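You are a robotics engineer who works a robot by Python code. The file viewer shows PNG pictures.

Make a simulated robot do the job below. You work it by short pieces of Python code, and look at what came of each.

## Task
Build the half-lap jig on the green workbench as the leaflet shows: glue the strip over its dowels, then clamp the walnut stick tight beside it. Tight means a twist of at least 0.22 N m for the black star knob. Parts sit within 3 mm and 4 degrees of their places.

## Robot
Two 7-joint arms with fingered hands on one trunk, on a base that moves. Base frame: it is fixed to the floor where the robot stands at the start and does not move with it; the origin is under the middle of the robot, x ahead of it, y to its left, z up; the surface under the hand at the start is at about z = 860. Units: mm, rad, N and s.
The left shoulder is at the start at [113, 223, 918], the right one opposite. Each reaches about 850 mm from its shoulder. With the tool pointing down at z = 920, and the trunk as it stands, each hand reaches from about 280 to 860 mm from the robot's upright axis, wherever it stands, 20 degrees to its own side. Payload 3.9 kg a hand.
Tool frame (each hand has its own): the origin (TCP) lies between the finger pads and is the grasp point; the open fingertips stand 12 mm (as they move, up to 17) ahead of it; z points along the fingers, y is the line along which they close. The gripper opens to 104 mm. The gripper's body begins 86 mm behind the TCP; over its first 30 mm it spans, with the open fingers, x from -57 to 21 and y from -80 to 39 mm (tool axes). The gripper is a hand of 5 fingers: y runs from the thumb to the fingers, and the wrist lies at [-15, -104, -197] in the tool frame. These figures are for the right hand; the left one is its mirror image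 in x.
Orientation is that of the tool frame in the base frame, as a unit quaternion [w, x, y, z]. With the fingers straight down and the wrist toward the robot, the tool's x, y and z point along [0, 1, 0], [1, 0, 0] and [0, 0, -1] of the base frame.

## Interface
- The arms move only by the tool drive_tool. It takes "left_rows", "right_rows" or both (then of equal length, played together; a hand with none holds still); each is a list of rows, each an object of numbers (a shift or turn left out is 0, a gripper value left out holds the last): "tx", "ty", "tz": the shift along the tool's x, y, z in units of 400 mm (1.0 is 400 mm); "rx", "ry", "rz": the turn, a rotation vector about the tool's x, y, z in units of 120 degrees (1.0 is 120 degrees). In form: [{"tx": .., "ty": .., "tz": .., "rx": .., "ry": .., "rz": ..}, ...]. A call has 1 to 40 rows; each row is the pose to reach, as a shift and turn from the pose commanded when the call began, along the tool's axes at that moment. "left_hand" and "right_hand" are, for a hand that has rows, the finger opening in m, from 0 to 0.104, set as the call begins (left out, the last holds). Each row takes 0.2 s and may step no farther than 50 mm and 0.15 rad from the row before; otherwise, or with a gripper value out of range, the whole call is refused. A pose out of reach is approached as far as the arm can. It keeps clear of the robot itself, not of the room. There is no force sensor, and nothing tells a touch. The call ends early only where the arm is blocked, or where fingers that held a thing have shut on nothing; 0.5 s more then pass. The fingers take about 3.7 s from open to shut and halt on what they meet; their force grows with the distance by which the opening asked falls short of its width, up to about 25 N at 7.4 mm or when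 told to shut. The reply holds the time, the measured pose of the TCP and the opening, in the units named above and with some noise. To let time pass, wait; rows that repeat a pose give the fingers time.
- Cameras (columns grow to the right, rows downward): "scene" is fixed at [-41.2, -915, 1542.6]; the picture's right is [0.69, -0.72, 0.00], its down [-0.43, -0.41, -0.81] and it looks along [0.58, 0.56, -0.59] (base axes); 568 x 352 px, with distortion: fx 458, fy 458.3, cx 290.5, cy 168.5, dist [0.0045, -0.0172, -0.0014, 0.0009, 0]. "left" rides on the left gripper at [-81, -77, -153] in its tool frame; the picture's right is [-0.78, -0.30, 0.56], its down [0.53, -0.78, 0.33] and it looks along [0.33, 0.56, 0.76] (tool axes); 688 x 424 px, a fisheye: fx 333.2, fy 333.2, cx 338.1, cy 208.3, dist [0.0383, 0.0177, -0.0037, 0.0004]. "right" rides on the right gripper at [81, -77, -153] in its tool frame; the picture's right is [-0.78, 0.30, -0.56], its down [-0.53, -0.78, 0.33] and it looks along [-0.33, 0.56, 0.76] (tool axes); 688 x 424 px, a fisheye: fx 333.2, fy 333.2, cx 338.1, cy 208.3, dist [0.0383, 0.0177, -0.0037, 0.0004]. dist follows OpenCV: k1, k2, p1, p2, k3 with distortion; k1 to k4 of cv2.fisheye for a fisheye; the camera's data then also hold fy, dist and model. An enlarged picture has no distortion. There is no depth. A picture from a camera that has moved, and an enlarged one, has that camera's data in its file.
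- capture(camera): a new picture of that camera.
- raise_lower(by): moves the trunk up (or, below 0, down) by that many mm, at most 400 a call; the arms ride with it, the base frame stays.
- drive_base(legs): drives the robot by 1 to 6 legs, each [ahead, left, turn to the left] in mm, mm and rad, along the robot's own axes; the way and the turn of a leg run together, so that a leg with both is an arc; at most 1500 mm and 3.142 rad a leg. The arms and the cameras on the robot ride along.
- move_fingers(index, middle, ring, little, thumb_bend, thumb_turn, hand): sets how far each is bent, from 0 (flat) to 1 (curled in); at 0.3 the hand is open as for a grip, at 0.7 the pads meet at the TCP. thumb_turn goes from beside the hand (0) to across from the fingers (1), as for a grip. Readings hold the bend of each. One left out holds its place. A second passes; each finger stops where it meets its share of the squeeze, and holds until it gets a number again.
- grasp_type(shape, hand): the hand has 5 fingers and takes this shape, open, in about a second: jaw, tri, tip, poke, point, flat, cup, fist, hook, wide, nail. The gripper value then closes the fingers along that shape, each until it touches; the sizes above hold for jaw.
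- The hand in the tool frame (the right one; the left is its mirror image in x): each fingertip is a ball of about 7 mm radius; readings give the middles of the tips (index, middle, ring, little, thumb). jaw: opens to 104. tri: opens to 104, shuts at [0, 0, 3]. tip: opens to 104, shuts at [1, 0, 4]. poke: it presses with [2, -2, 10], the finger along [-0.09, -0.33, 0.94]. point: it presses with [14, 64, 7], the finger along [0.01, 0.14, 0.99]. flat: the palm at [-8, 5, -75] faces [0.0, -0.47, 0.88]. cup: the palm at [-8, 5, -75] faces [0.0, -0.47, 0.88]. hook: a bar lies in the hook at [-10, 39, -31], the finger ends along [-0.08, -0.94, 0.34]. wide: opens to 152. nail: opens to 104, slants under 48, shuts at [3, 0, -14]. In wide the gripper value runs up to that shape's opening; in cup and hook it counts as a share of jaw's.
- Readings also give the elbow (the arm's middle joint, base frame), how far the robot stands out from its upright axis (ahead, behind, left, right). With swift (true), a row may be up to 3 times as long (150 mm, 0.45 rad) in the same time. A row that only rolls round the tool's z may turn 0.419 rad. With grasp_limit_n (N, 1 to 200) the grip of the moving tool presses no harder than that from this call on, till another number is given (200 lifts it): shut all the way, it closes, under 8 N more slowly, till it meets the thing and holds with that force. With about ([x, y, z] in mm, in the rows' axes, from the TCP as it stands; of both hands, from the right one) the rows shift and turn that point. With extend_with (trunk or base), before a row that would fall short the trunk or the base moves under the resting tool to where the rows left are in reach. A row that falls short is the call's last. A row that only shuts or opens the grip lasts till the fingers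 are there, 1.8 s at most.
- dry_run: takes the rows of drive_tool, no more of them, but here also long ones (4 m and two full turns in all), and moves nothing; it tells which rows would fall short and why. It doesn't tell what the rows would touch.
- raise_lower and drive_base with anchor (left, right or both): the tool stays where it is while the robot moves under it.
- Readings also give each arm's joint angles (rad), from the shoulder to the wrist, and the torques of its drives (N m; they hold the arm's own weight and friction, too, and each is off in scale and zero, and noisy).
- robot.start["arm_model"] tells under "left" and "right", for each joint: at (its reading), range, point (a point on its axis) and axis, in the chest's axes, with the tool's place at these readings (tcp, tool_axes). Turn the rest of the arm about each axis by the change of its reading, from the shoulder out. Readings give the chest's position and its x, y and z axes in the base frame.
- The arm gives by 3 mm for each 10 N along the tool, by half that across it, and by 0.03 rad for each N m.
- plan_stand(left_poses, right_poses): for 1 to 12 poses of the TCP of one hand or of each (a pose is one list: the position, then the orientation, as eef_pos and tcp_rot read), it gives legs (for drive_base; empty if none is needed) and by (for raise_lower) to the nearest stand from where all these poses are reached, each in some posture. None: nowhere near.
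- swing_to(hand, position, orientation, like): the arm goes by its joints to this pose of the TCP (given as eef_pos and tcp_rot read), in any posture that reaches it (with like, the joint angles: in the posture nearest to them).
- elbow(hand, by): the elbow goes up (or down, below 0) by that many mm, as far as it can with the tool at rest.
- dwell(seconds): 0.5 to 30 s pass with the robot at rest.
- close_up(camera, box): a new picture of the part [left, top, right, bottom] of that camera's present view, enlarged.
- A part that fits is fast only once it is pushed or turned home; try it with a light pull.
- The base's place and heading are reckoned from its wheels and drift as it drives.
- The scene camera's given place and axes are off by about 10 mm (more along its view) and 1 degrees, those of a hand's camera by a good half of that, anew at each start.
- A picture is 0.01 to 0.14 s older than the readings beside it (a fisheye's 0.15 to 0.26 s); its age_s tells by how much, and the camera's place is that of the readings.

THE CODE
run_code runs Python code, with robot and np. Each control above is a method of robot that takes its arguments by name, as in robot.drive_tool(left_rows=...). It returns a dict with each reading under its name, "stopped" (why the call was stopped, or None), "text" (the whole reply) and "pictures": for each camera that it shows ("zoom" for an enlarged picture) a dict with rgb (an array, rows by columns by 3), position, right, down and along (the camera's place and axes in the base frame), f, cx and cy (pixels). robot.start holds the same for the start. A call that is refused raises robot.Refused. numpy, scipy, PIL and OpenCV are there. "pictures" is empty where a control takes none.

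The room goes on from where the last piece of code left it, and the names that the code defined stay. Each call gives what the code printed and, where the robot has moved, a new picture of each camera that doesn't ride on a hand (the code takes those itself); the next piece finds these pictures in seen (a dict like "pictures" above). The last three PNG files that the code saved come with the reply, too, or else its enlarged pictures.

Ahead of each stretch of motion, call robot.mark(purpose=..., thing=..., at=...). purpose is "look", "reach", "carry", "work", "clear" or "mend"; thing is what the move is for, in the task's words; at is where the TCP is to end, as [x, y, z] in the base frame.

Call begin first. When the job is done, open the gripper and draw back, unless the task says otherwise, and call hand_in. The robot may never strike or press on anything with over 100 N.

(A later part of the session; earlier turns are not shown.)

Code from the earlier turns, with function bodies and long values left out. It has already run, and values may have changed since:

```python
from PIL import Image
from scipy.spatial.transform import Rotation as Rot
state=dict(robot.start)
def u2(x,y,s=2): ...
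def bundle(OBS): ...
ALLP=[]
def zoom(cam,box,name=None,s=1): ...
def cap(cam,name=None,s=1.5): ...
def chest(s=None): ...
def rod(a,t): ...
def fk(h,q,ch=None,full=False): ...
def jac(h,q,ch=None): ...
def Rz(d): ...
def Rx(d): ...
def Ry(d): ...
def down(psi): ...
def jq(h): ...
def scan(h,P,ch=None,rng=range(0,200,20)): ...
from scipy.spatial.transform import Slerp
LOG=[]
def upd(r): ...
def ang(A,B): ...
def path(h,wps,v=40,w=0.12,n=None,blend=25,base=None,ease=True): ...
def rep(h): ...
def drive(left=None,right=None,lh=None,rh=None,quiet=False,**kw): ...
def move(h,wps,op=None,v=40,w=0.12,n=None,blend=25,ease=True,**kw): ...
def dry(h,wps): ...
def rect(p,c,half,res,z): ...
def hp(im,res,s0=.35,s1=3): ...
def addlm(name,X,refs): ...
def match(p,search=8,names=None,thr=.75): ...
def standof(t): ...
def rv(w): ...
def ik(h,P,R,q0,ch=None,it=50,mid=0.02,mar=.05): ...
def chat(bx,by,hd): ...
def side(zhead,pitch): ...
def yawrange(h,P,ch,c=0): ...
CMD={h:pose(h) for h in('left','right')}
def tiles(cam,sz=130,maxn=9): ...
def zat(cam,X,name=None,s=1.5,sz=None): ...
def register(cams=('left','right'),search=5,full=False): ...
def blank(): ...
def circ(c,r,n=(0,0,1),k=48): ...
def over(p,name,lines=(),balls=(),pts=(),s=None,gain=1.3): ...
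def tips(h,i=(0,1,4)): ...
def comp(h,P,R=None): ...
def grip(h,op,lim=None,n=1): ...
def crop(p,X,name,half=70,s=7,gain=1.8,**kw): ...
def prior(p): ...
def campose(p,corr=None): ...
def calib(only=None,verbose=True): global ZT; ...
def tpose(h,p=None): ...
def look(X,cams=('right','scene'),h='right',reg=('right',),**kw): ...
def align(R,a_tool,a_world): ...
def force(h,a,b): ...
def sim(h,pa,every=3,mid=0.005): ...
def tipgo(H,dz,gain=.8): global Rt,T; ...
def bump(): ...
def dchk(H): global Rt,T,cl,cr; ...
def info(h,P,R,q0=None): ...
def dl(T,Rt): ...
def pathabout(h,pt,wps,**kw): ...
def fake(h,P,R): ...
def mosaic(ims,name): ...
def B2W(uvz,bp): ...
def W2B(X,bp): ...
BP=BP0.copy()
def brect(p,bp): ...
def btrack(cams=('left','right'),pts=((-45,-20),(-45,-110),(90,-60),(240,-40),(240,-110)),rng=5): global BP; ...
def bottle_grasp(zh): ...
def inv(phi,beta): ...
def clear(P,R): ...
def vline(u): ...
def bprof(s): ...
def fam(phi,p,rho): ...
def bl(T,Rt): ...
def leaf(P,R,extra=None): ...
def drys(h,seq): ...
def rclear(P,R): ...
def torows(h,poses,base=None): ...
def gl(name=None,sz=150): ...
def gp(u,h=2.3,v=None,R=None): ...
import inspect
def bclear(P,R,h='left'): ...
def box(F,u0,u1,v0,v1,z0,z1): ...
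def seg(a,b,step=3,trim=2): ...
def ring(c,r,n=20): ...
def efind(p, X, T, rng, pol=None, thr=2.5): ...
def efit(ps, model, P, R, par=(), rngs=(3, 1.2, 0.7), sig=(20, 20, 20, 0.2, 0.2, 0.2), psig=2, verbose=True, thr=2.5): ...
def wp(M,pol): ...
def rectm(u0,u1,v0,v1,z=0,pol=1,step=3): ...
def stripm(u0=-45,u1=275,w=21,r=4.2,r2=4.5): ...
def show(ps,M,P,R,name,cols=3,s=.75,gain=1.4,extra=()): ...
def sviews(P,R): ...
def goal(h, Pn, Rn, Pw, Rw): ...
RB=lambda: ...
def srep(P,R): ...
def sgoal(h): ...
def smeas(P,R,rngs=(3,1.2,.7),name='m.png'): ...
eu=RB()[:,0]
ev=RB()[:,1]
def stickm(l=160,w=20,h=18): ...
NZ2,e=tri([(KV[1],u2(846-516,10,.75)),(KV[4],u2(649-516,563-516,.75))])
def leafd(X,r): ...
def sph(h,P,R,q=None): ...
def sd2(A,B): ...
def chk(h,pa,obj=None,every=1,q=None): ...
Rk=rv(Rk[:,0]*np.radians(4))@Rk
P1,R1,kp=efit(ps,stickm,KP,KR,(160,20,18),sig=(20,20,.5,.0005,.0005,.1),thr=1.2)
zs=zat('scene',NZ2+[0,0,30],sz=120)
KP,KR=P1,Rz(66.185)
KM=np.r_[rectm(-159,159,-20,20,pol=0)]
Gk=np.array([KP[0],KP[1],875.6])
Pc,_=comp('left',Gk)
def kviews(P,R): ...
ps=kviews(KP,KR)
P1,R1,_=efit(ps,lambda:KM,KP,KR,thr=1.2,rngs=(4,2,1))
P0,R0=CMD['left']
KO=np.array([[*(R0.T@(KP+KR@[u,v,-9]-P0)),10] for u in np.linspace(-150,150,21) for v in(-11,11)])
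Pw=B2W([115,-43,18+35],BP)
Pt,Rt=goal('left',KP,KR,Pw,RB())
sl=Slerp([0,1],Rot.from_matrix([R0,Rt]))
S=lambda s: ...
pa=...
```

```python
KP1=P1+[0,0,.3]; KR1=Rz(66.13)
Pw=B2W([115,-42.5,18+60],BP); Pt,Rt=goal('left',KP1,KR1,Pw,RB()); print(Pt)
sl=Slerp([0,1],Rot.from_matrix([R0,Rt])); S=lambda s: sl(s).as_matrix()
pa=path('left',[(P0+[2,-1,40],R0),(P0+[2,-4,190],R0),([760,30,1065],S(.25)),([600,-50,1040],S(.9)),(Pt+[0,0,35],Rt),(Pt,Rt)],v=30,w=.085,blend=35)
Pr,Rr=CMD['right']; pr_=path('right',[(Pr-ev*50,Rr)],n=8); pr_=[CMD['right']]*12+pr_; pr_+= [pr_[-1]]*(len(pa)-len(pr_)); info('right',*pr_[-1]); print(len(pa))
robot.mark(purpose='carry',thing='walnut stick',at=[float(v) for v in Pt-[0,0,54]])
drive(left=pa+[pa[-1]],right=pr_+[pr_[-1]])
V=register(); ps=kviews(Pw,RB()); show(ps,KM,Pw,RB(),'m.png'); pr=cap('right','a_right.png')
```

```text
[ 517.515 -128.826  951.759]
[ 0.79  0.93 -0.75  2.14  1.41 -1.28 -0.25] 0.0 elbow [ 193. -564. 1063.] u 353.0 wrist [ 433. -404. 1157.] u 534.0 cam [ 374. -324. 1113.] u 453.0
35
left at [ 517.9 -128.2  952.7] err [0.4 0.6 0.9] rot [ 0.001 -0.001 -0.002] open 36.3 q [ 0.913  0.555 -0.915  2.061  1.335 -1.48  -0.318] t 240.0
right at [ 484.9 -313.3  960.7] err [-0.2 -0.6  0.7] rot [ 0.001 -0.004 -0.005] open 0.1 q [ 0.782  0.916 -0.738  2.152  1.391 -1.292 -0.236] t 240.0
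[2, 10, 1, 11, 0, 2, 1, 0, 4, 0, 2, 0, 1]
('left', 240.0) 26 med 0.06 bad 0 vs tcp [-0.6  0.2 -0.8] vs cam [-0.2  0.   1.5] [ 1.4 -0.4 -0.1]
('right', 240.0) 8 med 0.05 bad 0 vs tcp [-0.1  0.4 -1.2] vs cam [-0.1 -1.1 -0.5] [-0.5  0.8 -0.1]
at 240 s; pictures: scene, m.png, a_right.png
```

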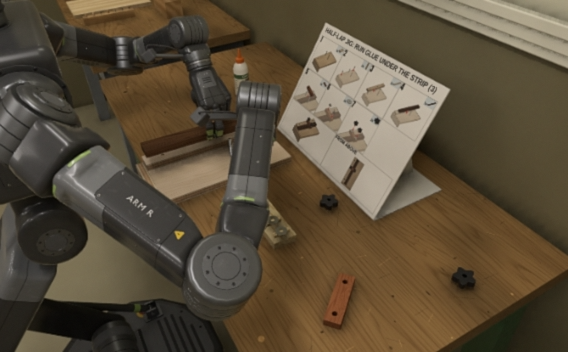

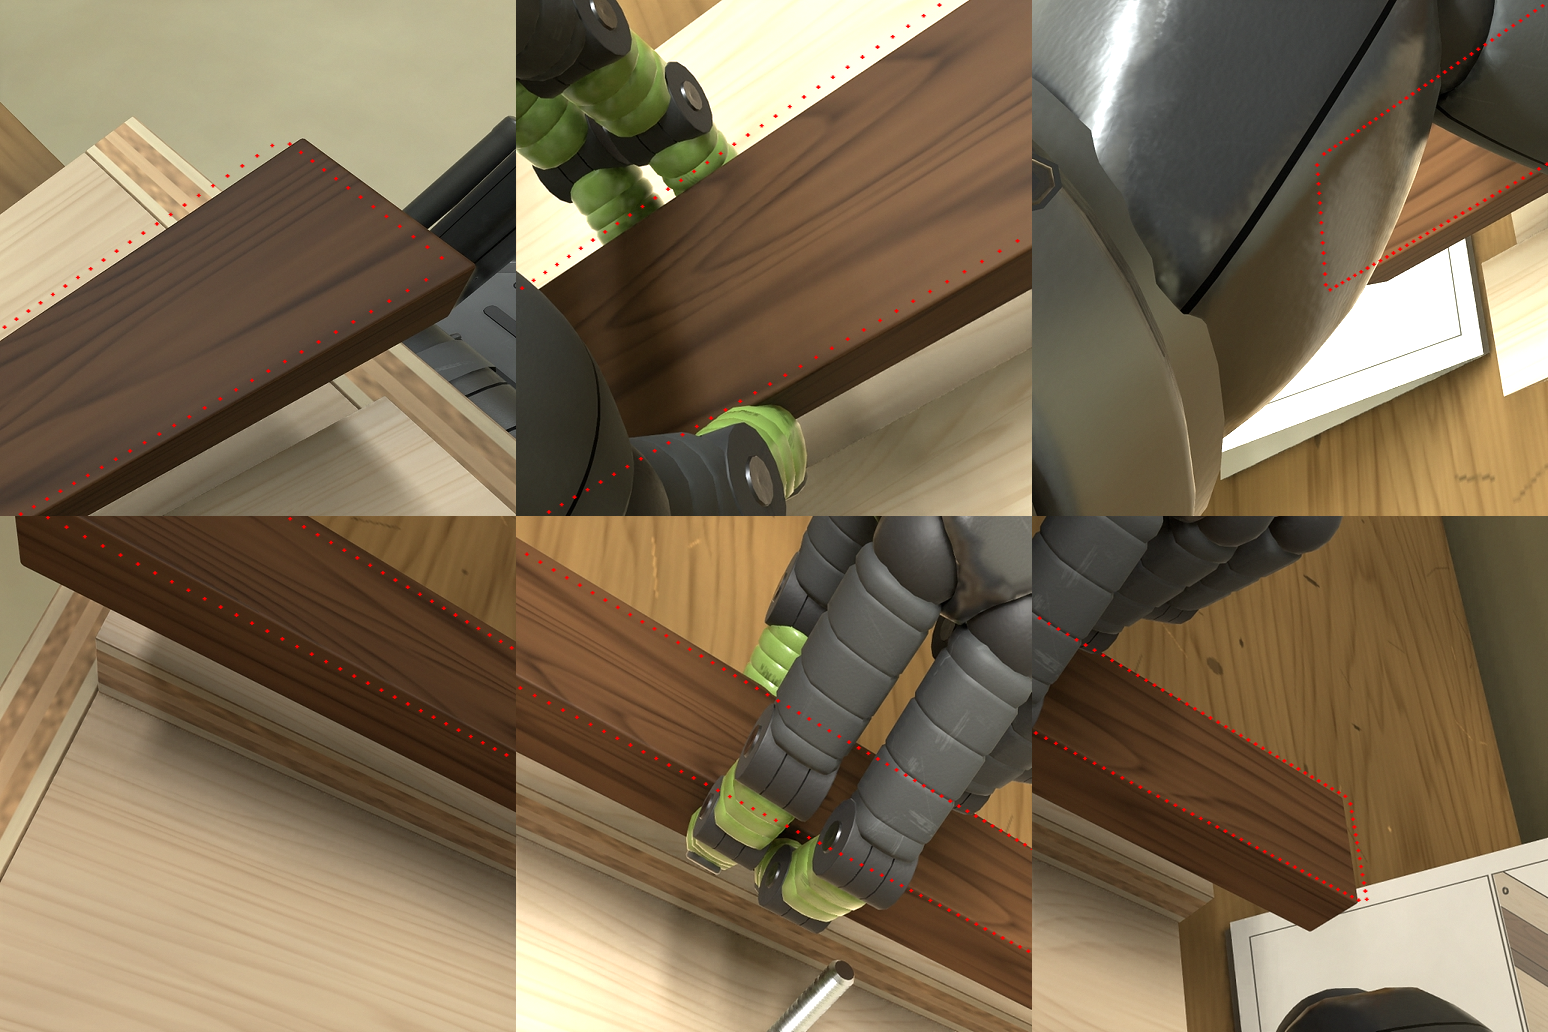

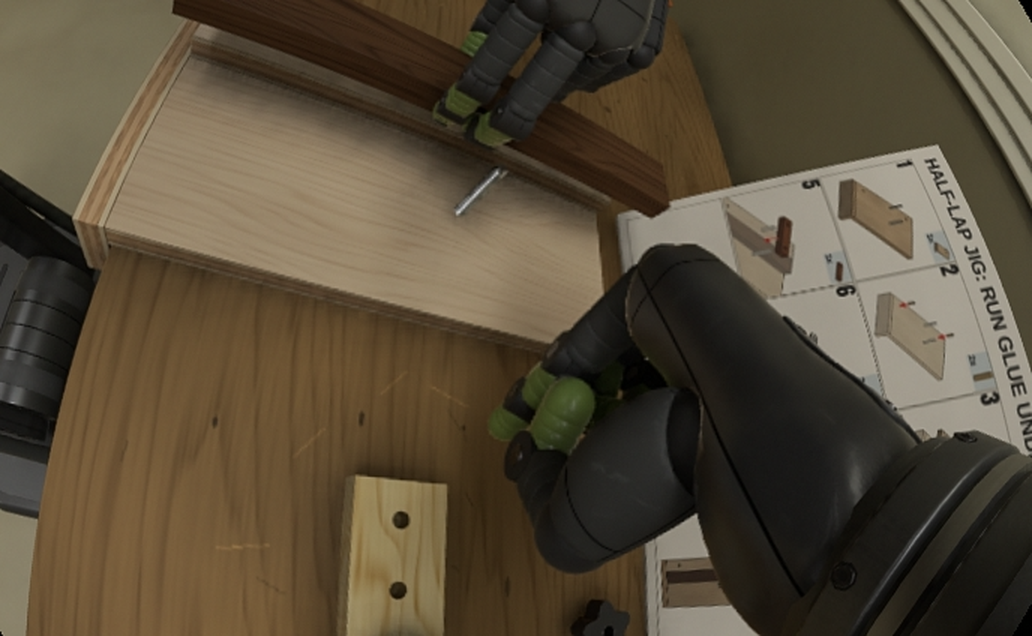

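```python
src=inspect.getsource(efit).replace("X,T,pol=W(x); F=[efind(p,X,T,rng,pol,thr) for p in ps]","X,T,pol=W(x); F=[efind(p,X,T,rng,pol,thr) for p in ps]; MM=model(*x[6:])\n        if MM.shape[1]>7:\n            Rr=R@rv(x[3:6])\n            for p,k in zip(ps,F):\n                d=campose(p)[0]-X; a=((MM[:,7:10]@Rr.T)*d).sum(1)>0; b=((MM[:,10:13]@Rr.T)*d).sum(1)>0; k[2][:]&=(a!=b)")
exec(src)
def boxm(u0,u1,v0,v1,z0,z1,pol=0,step=3):
    # all 12 edges with both face normals: only silhouette edges get used
    lo,hi=np.array([u0,v0,z0],float),np.array([u1,v1,z1],float); out=[]; I=np.eye(3)
    for k in range(3):
        i,j=(k+1)%3,(k+2)%3
        for si in(-1,1):
            for sj in(-1,1):
                a=lo.copy(); a[i]=(lo if si<0 else hi)[i]; a[j]=(lo if sj<0 else hi)[j]; b=a.copy(); b[k]=hi[k]
                s=wp(seg(a,b,step if hi[k]-lo[k]>50 else 1.5),pol); out.append(np.c_[s,np.tile(np.r_[I[i]*si,I[j]*sj],(len(s),1))])
    return np.concatenate(out)
KM=boxm(-159,159,-19.85,19.85,-17.85,-.15)
btrack(pts=((-45,-110),(60,-100),(240,-110)))
BM=np.r_[wp(seg([-40,-147,0],[275,-147,0]),1),wp(seg([275,-147,0],[275,-68,0],1.5),1),wp(seg([-45,-68,0],[-45,-147,0],1.5),0)]
VV=[p for p in ALLP if p['t']==state['time_s'] and p['cam']!='scene']
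b1,br,_=efit(VV,lambda:BM,B2W([0,0,0],BP),RB(),sig=(5,5,.05,.0002,.0002,.02),rngs=(2,1,.7))
KP1,KR1,_=efit(ps,lambda:KM,Pw+ev*2.5-eu*2,RB(),rngs=(4,2,1),thr=1.5)
def krep(P,R):
    print('ypr',Rot.from_matrix(RB().T@R).as_euler('ZYX',True).round(2),'centre top',W2B(P,BP).round(2))
    for u in(-159,35,159): print(u,'L bottom',W2B(P+R@[u,20,-18],BP).round(1),'R bottom',W2B(P+R@[u,-20,-18],BP).round(1),'R top',W2B(P+R@[u,-20,0],BP).round(1))
krep(KP1,KR1); show(ps,KM,KP1,KR1,'m.png'); print([(KR1.T@(c-KP1)).round(1) for c,r in tips('left')])
```

```text
board [421.495 -57.461] -17.67253686910653 moved [ 0.031 -0.641 -0.037] score 0.46022722125053406 6
efit n [0, 0, 3, 1, 0, 0, 0, 0, 0, 0, 0, 36, 0, 38, 12, 5, 14, 0, 0, 41, 28, 18, 71, 36, 40] med 0.05 in 0.90 d [-0.79 -0.11 -0.09] [ 0.01 -0.    0.08] par []
efit n [79, 47, 42, 57, 85, 105] med 0.05 in 0.90 d [ 0.53 -0.67 -0.  ] [ 0.99  0.56 -0.38] par []
ypr [-0.37  0.56  0.99] centre top [113.48 -40.04  78.  ]
-159 L bottom [-45.5 -18.7  61.9] R bottom [-45.8 -58.7  61.2] R top [-45.6 -59.   79.2]
35 L bottom [148.4 -20.   60. ] R bottom [148.2 -59.9  59.3] R top [148.3 -60.3  77.3]
159 L bottom [272.4 -20.8  58.8] R bottom [272.2 -60.7  58.1] R top [272.3 -61.1  76.1]
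[array([ -9.2, -23.6,  -9.8]), array([  8.3, -25.2,  -9.4]), array([-1.3, 24.5, -4.6])]
at 240 s; pictures: m.png
```

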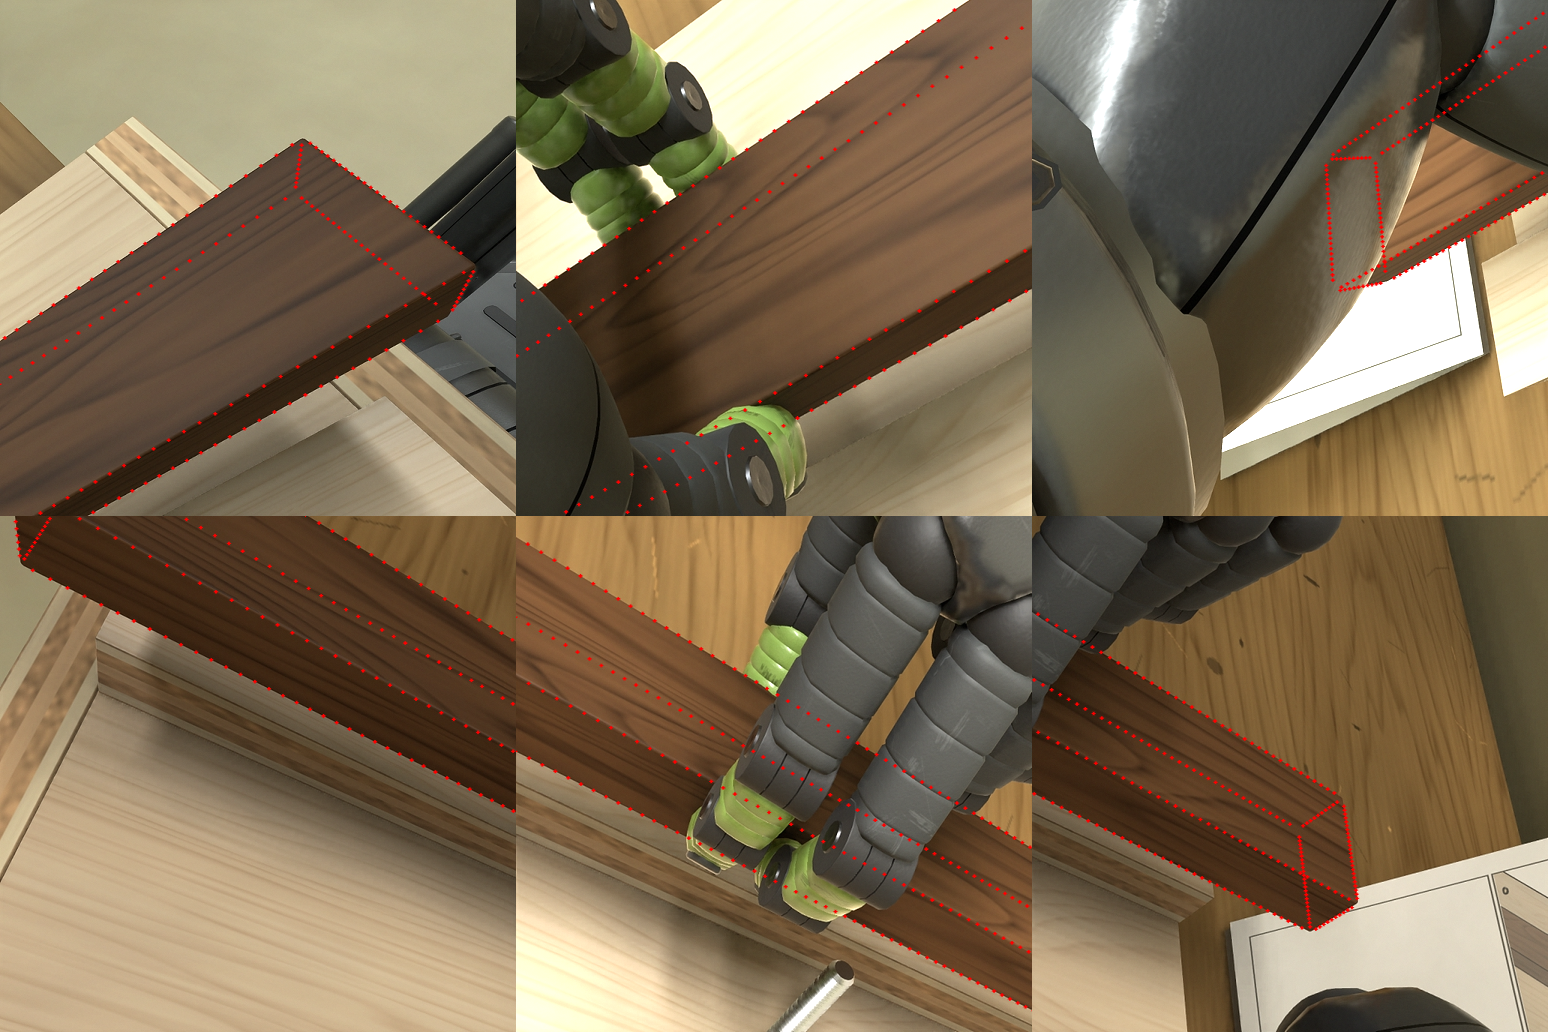

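```python
T,R=tpose('left'); K=np.array([25,18,-37.])
old=[p for p in ALLP if p['t']==231.9 and p['cam']=='right'][1]; To,Ro=tpose('left',old)
a=zat('left',T+R@K,sz=110); b=zat('right',T+R@K,sz=110); c=zat('scene',T+R@K,sz=60)
ims=[]
for p,(t,r) in((a,(T,R)),(b,(T,R)),(old,(To,Ro))):
    L=[circ(t+r@(K+[dx,0,0]),8,r[:,0]) for dx in(-8,8)]
    ims.append(crop(p,t+r@K,None,half=250 if p is not old else 100,s=1.5 if p is not old else 3.75,gain=2.2,lines=L)['im'])
ims.append(crop(c,T+R@K,None,half=100,s=3.75,gain=2,lines=[circ(T+R@(K+[dx,0,0]),8,R[:,0]) for dx in(-8,8)])['im'])
Image.fromarray(np.vstack([np.hstack(ims[:2]),np.hstack(ims[2:])])).save('m.png'); print(state['left_fingertips'],[ (k,v) for k,v in state.items() if 'bend' in k or 'finger' in k])
```

```text
[[-8.6, 25.7, 4.4], [8.9, 27.4, 4.0], [24.9, -3.8, -66.1], [36.8, -4.9, -70.7], [-0.4, -22.6, 1.9]] [('left_bend', [0.55, 0.55, 1.0, 1.0, 0.57, 1.0]), ('left_fingertips', [[-8.6, 25.7, 4.4], [8.9, 27.4, 4.0], [24.9, -3.8, -66.1], [36.8, -4.9, -70.7], [-0.4, -22.6, 1.9]]), ('right_bend', [0.71, 0.93, 0.95, 0.96, 1.0, 1.0]), ('right_fingertips', [[2.4, -0.8, 3.0], [-8.8, -3.8, -46.1], [-25.0, -6.8, -55.0], [-36.9, -9.5, -60.9], [6.0, -2.3, -41.2]])]
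at 240 s; pictures: m.png
```

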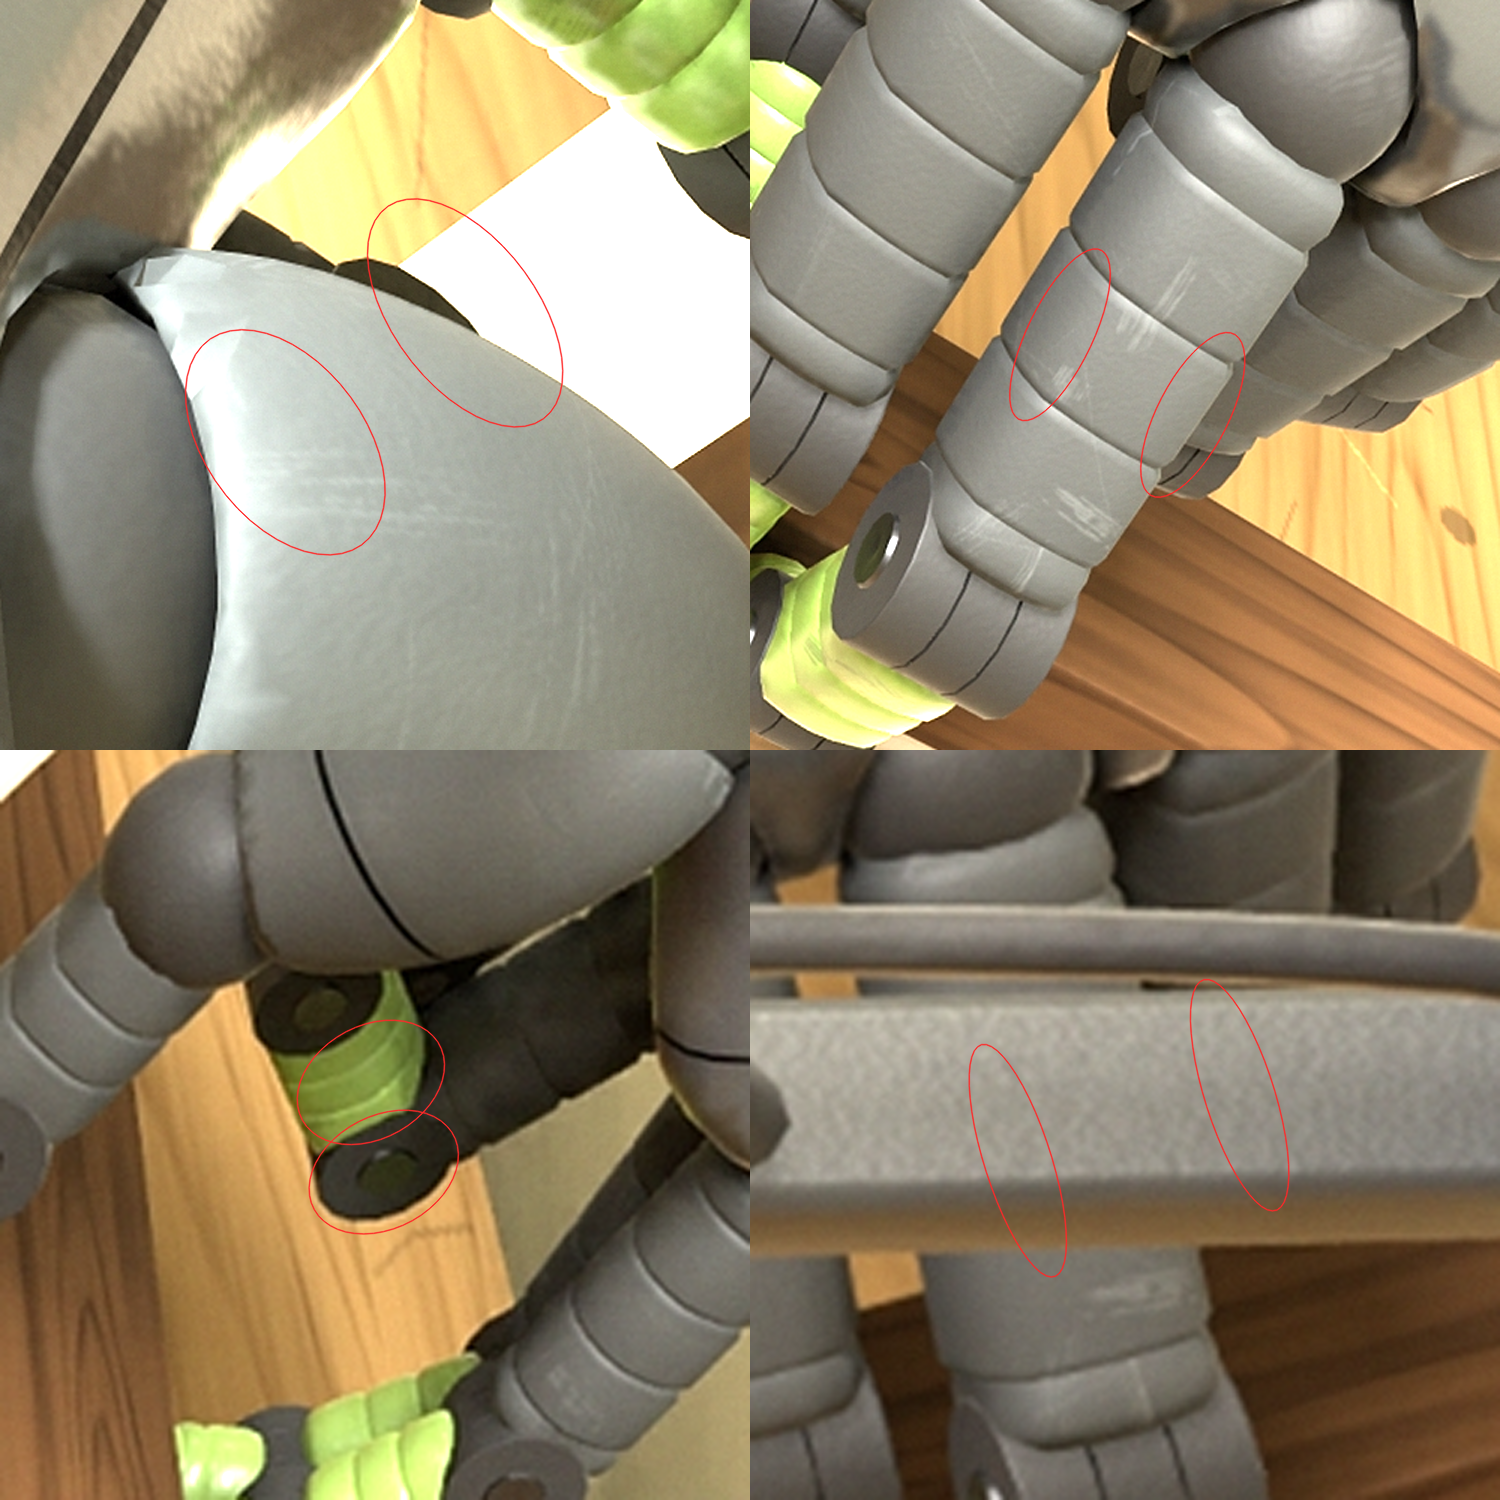

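```python
Pw=B2W([114.7,-42.8,18+22],BP); Rw=RB()@Rx(1); Pt,Rt=goal('left',KP1,KR1,Pw,Rw); print(Pt-CMD['left'][0])
pa=path('left',[(Pt+[0,0,25]+ev*.8,Rt),(Pt,Rt)],n=8,blend=3); drive(left=pa+[pa[-1]]*2)
def kmeas(P,R,rngs=(4,2,1)):
    V=register(); ps=kviews(P,R); P1,R1,_=efit(ps,lambda:KM,P,R,rngs=rngs,thr=1.5); krep(P1,R1); show(ps,KM,P1,R1,'m.png'); return P1,R1
KP1,KR1=kmeas(Pw,Rw)
```

```text
[  0.35   -3.014 -38.002]
left at [ 518.1 -132.4  913.7] err [ 0.2 -0.6 -0.1] rot [0.001 0.004 0.002] open 36.2 q [ 0.84   0.56  -0.955  2.035  1.255 -1.408 -0.365] t 242.2
[7, 7, 5, 3, 6, 2, 0, 4, 0, 2, 0, 1]
('left', 242.2) 28 med 0.09 bad 0 vs tcp [-1.2  1.9  0.3] vs cam [-0.5  1.7  0.1] [ 0.6 -0.1 -0.9]
('right', 242.2) 9 med 0.05 bad 0 vs tcp [-0.2  0.9 -0.2] vs cam [-0.3 -0.6  0.4] [-0.5  0.9  0.1]
efit n [56, 16, 14, 69, 60, 67] med 0.26 in 0.48 d [-1.31  2.87 -0.15] [-1.51 -0.29  0.12] par []
ypr [ 0.12 -0.29 -0.51] centre top [113.39 -39.93  39.9 ]
-159 L bottom [-45.6 -20.4  20.9] R bottom [-45.5 -60.4  21.3] R top [-45.6 -60.3  39.3]
35 L bottom [148.4 -20.   21.9] R bottom [148.5 -60.   22.3] R top [148.4 -59.9  40.3]
159 L bottom [272.4 -19.8  22.5] R bottom [272.5 -59.8  22.9] R top [272.4 -59.6  40.9]
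at 242 s; pictures: scene, m.png
```

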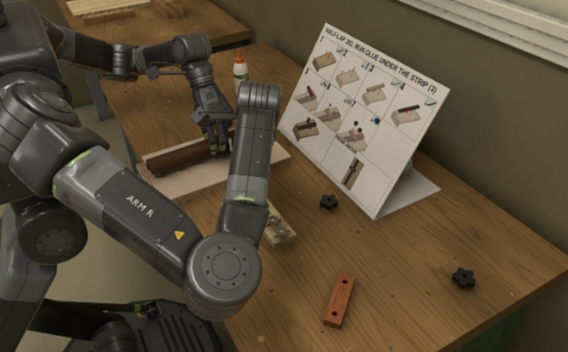

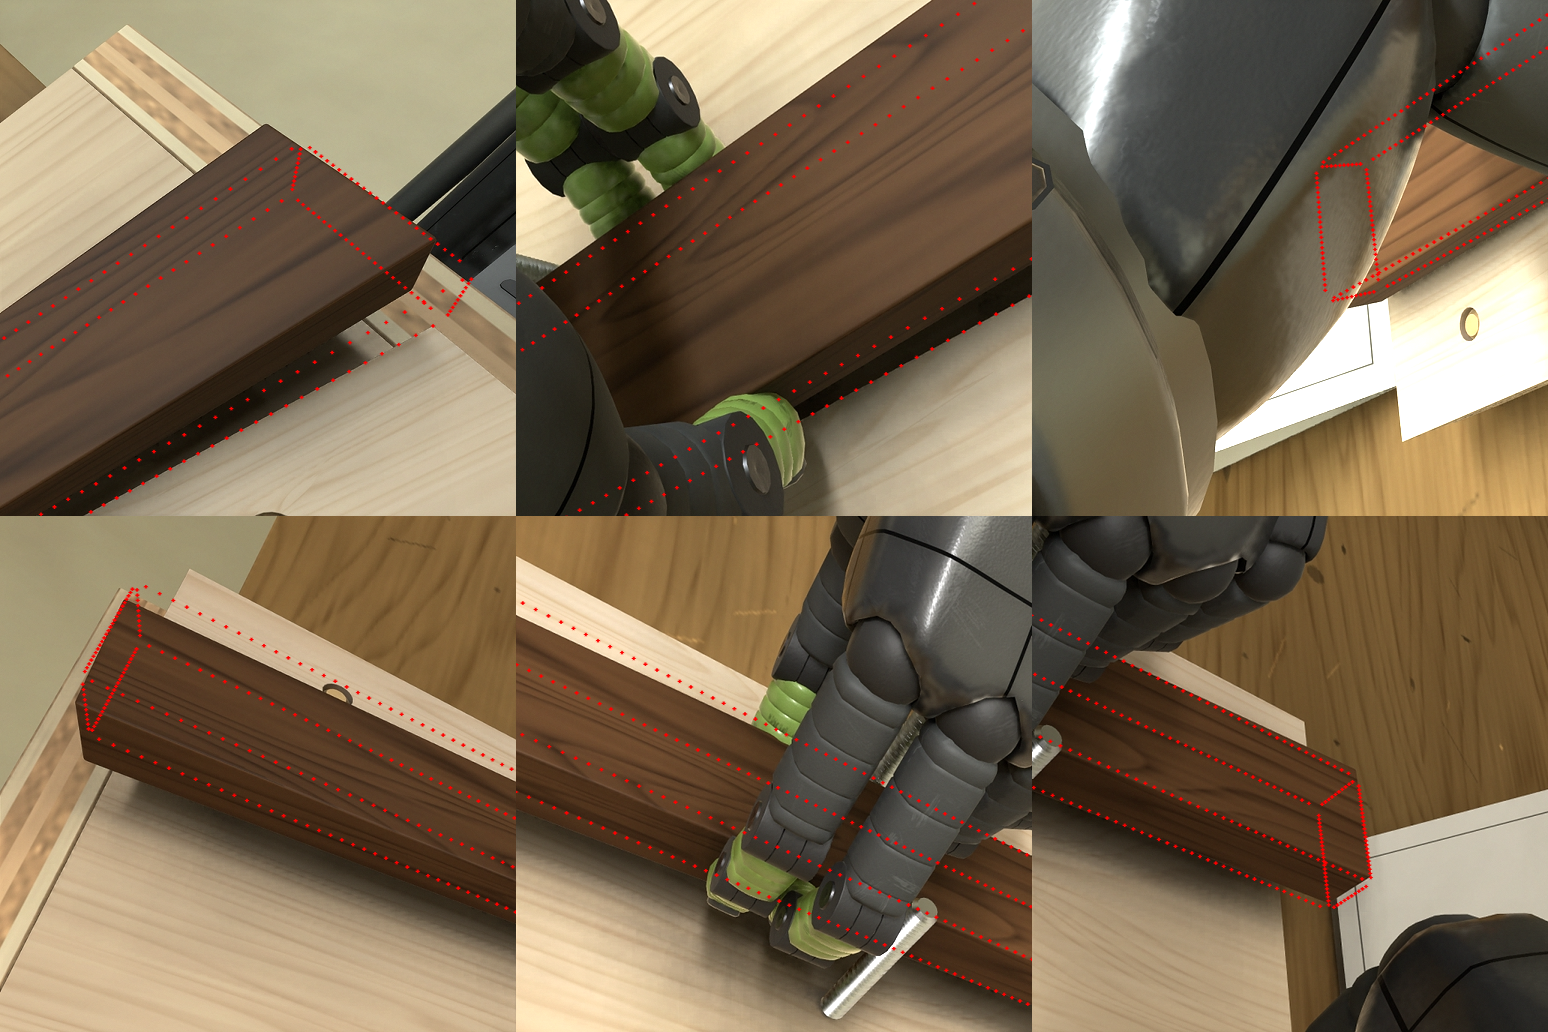

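```python
def kfit(ps,P,R,yaws=(-2,-1,0,1,2),dvs=(-1.5,0,1.5)):
    best=None
    for y in yaws:
        for dv in dvs:
            for du in(-1.5,0,1.5):
                R1=Rz(y)@R; P1=P+ev*dv+eu*du; X=P1+KM[:,:3]@R1.T; T=KM[:,3:6]@R1.T; n=0
                if du: continue
                for p in ps:
                    d=campose(p)[0]-X; m=(((KM[:,7:10]@R1.T)*d).sum(1)>0)!=(((KM[:,10:13]@R1.T)*d).sum(1)>0); n+=efind(p,X[m],T[m],1.5,None,2.5)[2].sum()
                if best is None or n>best[0]: best=(n,P1,R1)
    return efit(ps,lambda:KM,best[1],best[2],rngs=(2,1.2,.7),thr=1.5)[:2]
def kmeas(P,R,reg=True):
    if reg: register()
    ps=kviews(P,R); P1,R1=kfit(ps,P,R); krep(P1,R1); show(ps,KM,P1,R1,'m.png'); return P1,R1
KP1,KR1=kmeas(Pw,Rw,False); print(state['left_fingertips'])
```

```text
efit n [77, 43, 40, 89, 65, 96] med 0.09 in 0.87 d [-1.03  0.14 -0.18] [-0.26 -0.2   0.2 ] par []
ypr [ 2.19 -0.2   0.74] centre top [113.67 -42.7   39.83]
-159 L bottom [-45.9 -28.6  21.5] R bottom [-44.4 -68.5  21. ] R top [-44.4 -68.8  39. ]
35 L bottom [147.9 -21.1  22.2] R bottom [149.5 -61.1  21.7] R top [149.4 -61.3  39.7]
159 L bottom [271.8 -16.4  22.6] R bottom [273.4 -56.4  22.1] R top [273.3 -56.6  40.1]
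[[-7.7, 26.5, 4.2], [8.8, 25.6, 4.3], [24.9, -3.8, -66.1], [36.8, -4.9, -70.7], [-0.8, -23.1, 1.3]]
at 242 s; pictures: m.png
```

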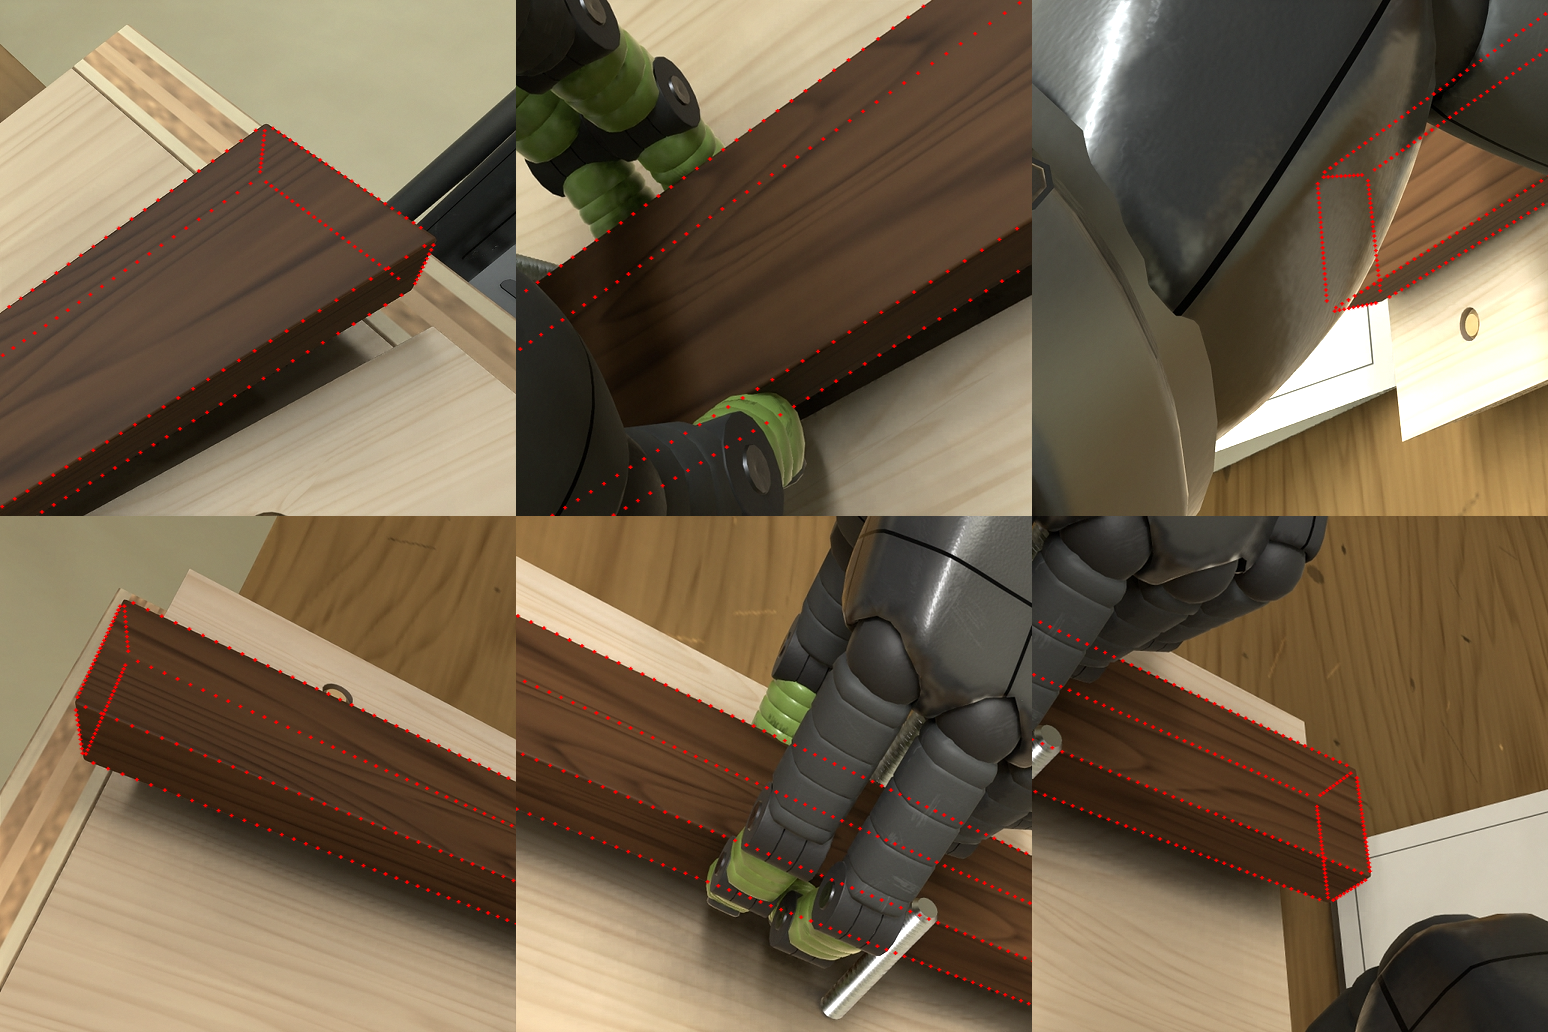

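```python
Pw=B2W([114.7,-44,18+20],BP); Pt,Rt=goal('left',KP1,KR1,Pw,Rw); print(Pt-CMD['left'][0])
pa=path('left',[(Pt,Rt)],n=4); drive(left=pa+[pa[-1]])
KP1,KR1=kmeas(Pw,Rw)
```

```text
[ 0.608 -1.572 -1.823]
left at [ 518.6 -134.5  913.1] err [ 0.1 -1.1  1.2] rot [-0.     0.001  0.003] open 35.9 q [ 0.848  0.552 -0.963  2.016  1.272 -1.415 -0.403] t 243.3
[5, 7, 2, 5, 0, 4, 2, 0, 4, 0, 2, 0, 1]
('left', 243.3) 23 med 0.07 bad 0 vs tcp [-0.3  2.1 -1. ] vs cam [-0.8 -0.9  1. ] [0.3 0.2 0.1]
('right', 243.3) 9 med 0.06 bad 0 vs tcp [-0.1  0.9 -0.2] vs cam [-0.3 -0.7  0.3] [-0.5  0.8  0.1]
efit n [77, 46, 32, 82, 68, 90] med 0.06 in 0.92 d [ 1.23 -0.14 -0.07] [ 0.24 -0.12  0.04] par []
ypr [-0.96 -0.12  1.24] centre top [115.93 -44.16  37.93]
-159 L bottom [-42.7 -21.1  20. ] R bottom [-43.3 -61.1  19.2] R top [-43.4 -61.5  37.2]
35 L bottom [151.3 -24.4  20.4] R bottom [150.6 -64.4  19.6] R top [150.6 -64.7  37.6]
159 L bottom [275.3 -26.4  20.7] R bottom [274.6 -66.4  19.8] R top [274.6 -66.8  37.8]
at 243 s; pictures: scene, m.png
```

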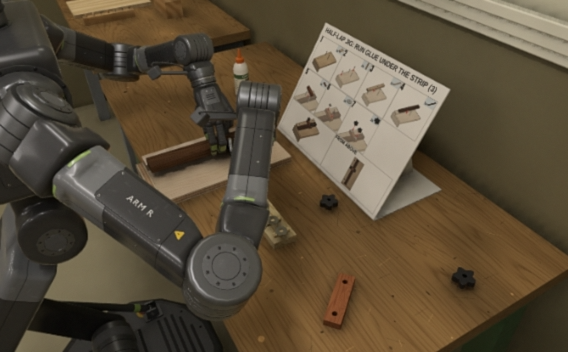

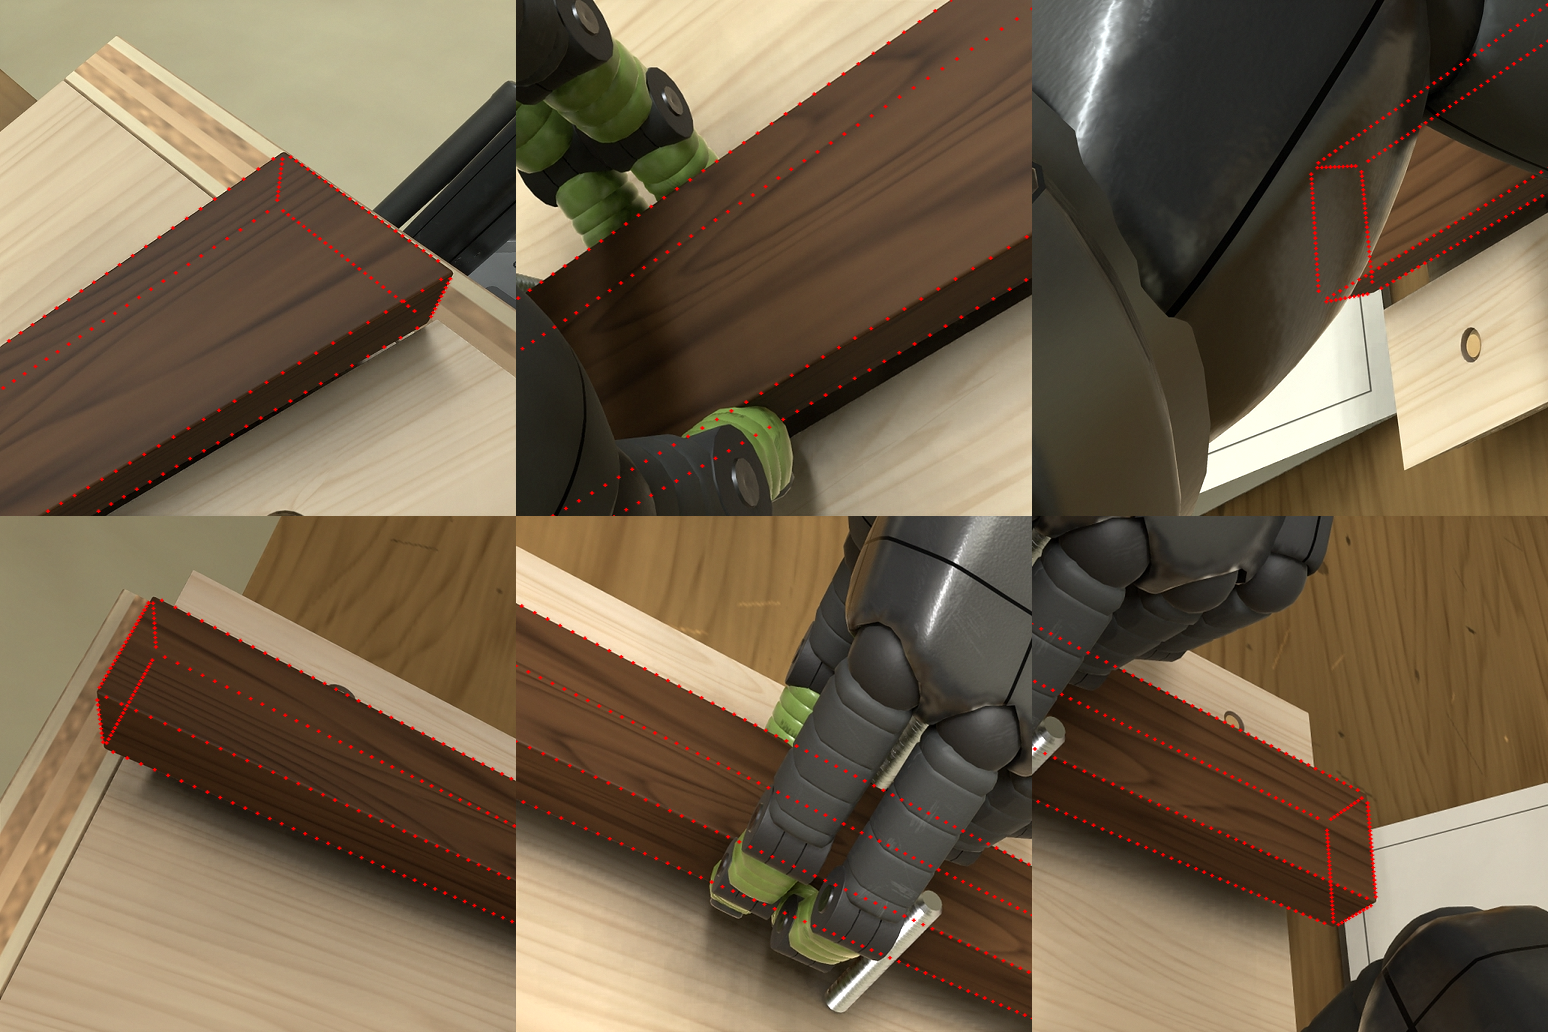

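```python
P0,R0=CMD['left']; Rt=Rz(.65)@R0; Pt=P0-eu*.8
drive(left=[(Pt,Rt),(Pt-[0,0,1.5],Rt),(Pt-[0,0,3.5],Rt),(Pt-[0,0,5.5]+ev*.4,Rt),(Pt-[0,0,6.7]+ev*1.2,Rt),(Pt-[0,0,6.7]+ev*1.8,Rt),(Pt-[0,0,6.7]+ev*1.8,Rt)])
print(force('left',LOG[-2],LOG[-1]))
KP1,KR1=kmeas(B2W([115,-42.4,18+13.3],BP),Rw); print([W2B(c,BP).round(1) for c,r in tips('left')]); z=zat('right',B2W([140,-60,40],BP),'z1.png',sz=110)
```

```text
left at [ 517.8 -133.5  904. ] err [-0.4 -2.  -1.2] rot [ 0.002 -0.     0.   ] open 35.9 q [ 0.834  0.557 -0.967  2.016  1.257 -1.403 -0.403] t 244.8
(array([ 0. , -0.8, -2. ]), array([-0.27, -0.2 , -0.77, -0.46, -0.07, -0.26,  0.08]))
[4, 6, 0, 2, 5, 2, 0, 4, 0, 2, 0, 1]
('left', 244.8) 17 med 0.05 bad 0 vs tcp [0.2 2.3 1.5] vs cam [ 0.7 -0.8  0.5] [-2.5 -0.1  1.4]
('right', 244.8) 9 med 0.06 bad 0 vs tcp [-0.1  1.  -0.3] vs cam [-0.2 -0.6  0.4] [-0.6  0.8  0.1]
efit n [67, 46, 33, 80, 64, 97] med 0.05 in 0.90 d [ 0.28 -0.76  0.34] [ 0.48 -0.15 -0.42] par []
ypr [-0.43 -0.14  1.48] centre top [115.28 -43.16  31.63]
-159 L bottom [-43.5 -21.5  13.8] R bottom [-43.8 -61.5  12.7] R top [-43.9 -62.   30.7]
35 L bottom [150.5 -23.   14.2] R bottom [150.2 -63.   13.2] R top [150.1 -63.4  31.2]
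159 L bottom [274.5 -23.9  14.5] R bottom [274.2 -63.9  13.5] R top [274.1 -64.3  31.5]
[array([106.2, -66.9,  21.5]), array([123.6, -68.2,  21.2]), array([114.2, -18.1,  27.6])]
at 245 s; pictures: scene, m.png, z1.png
```

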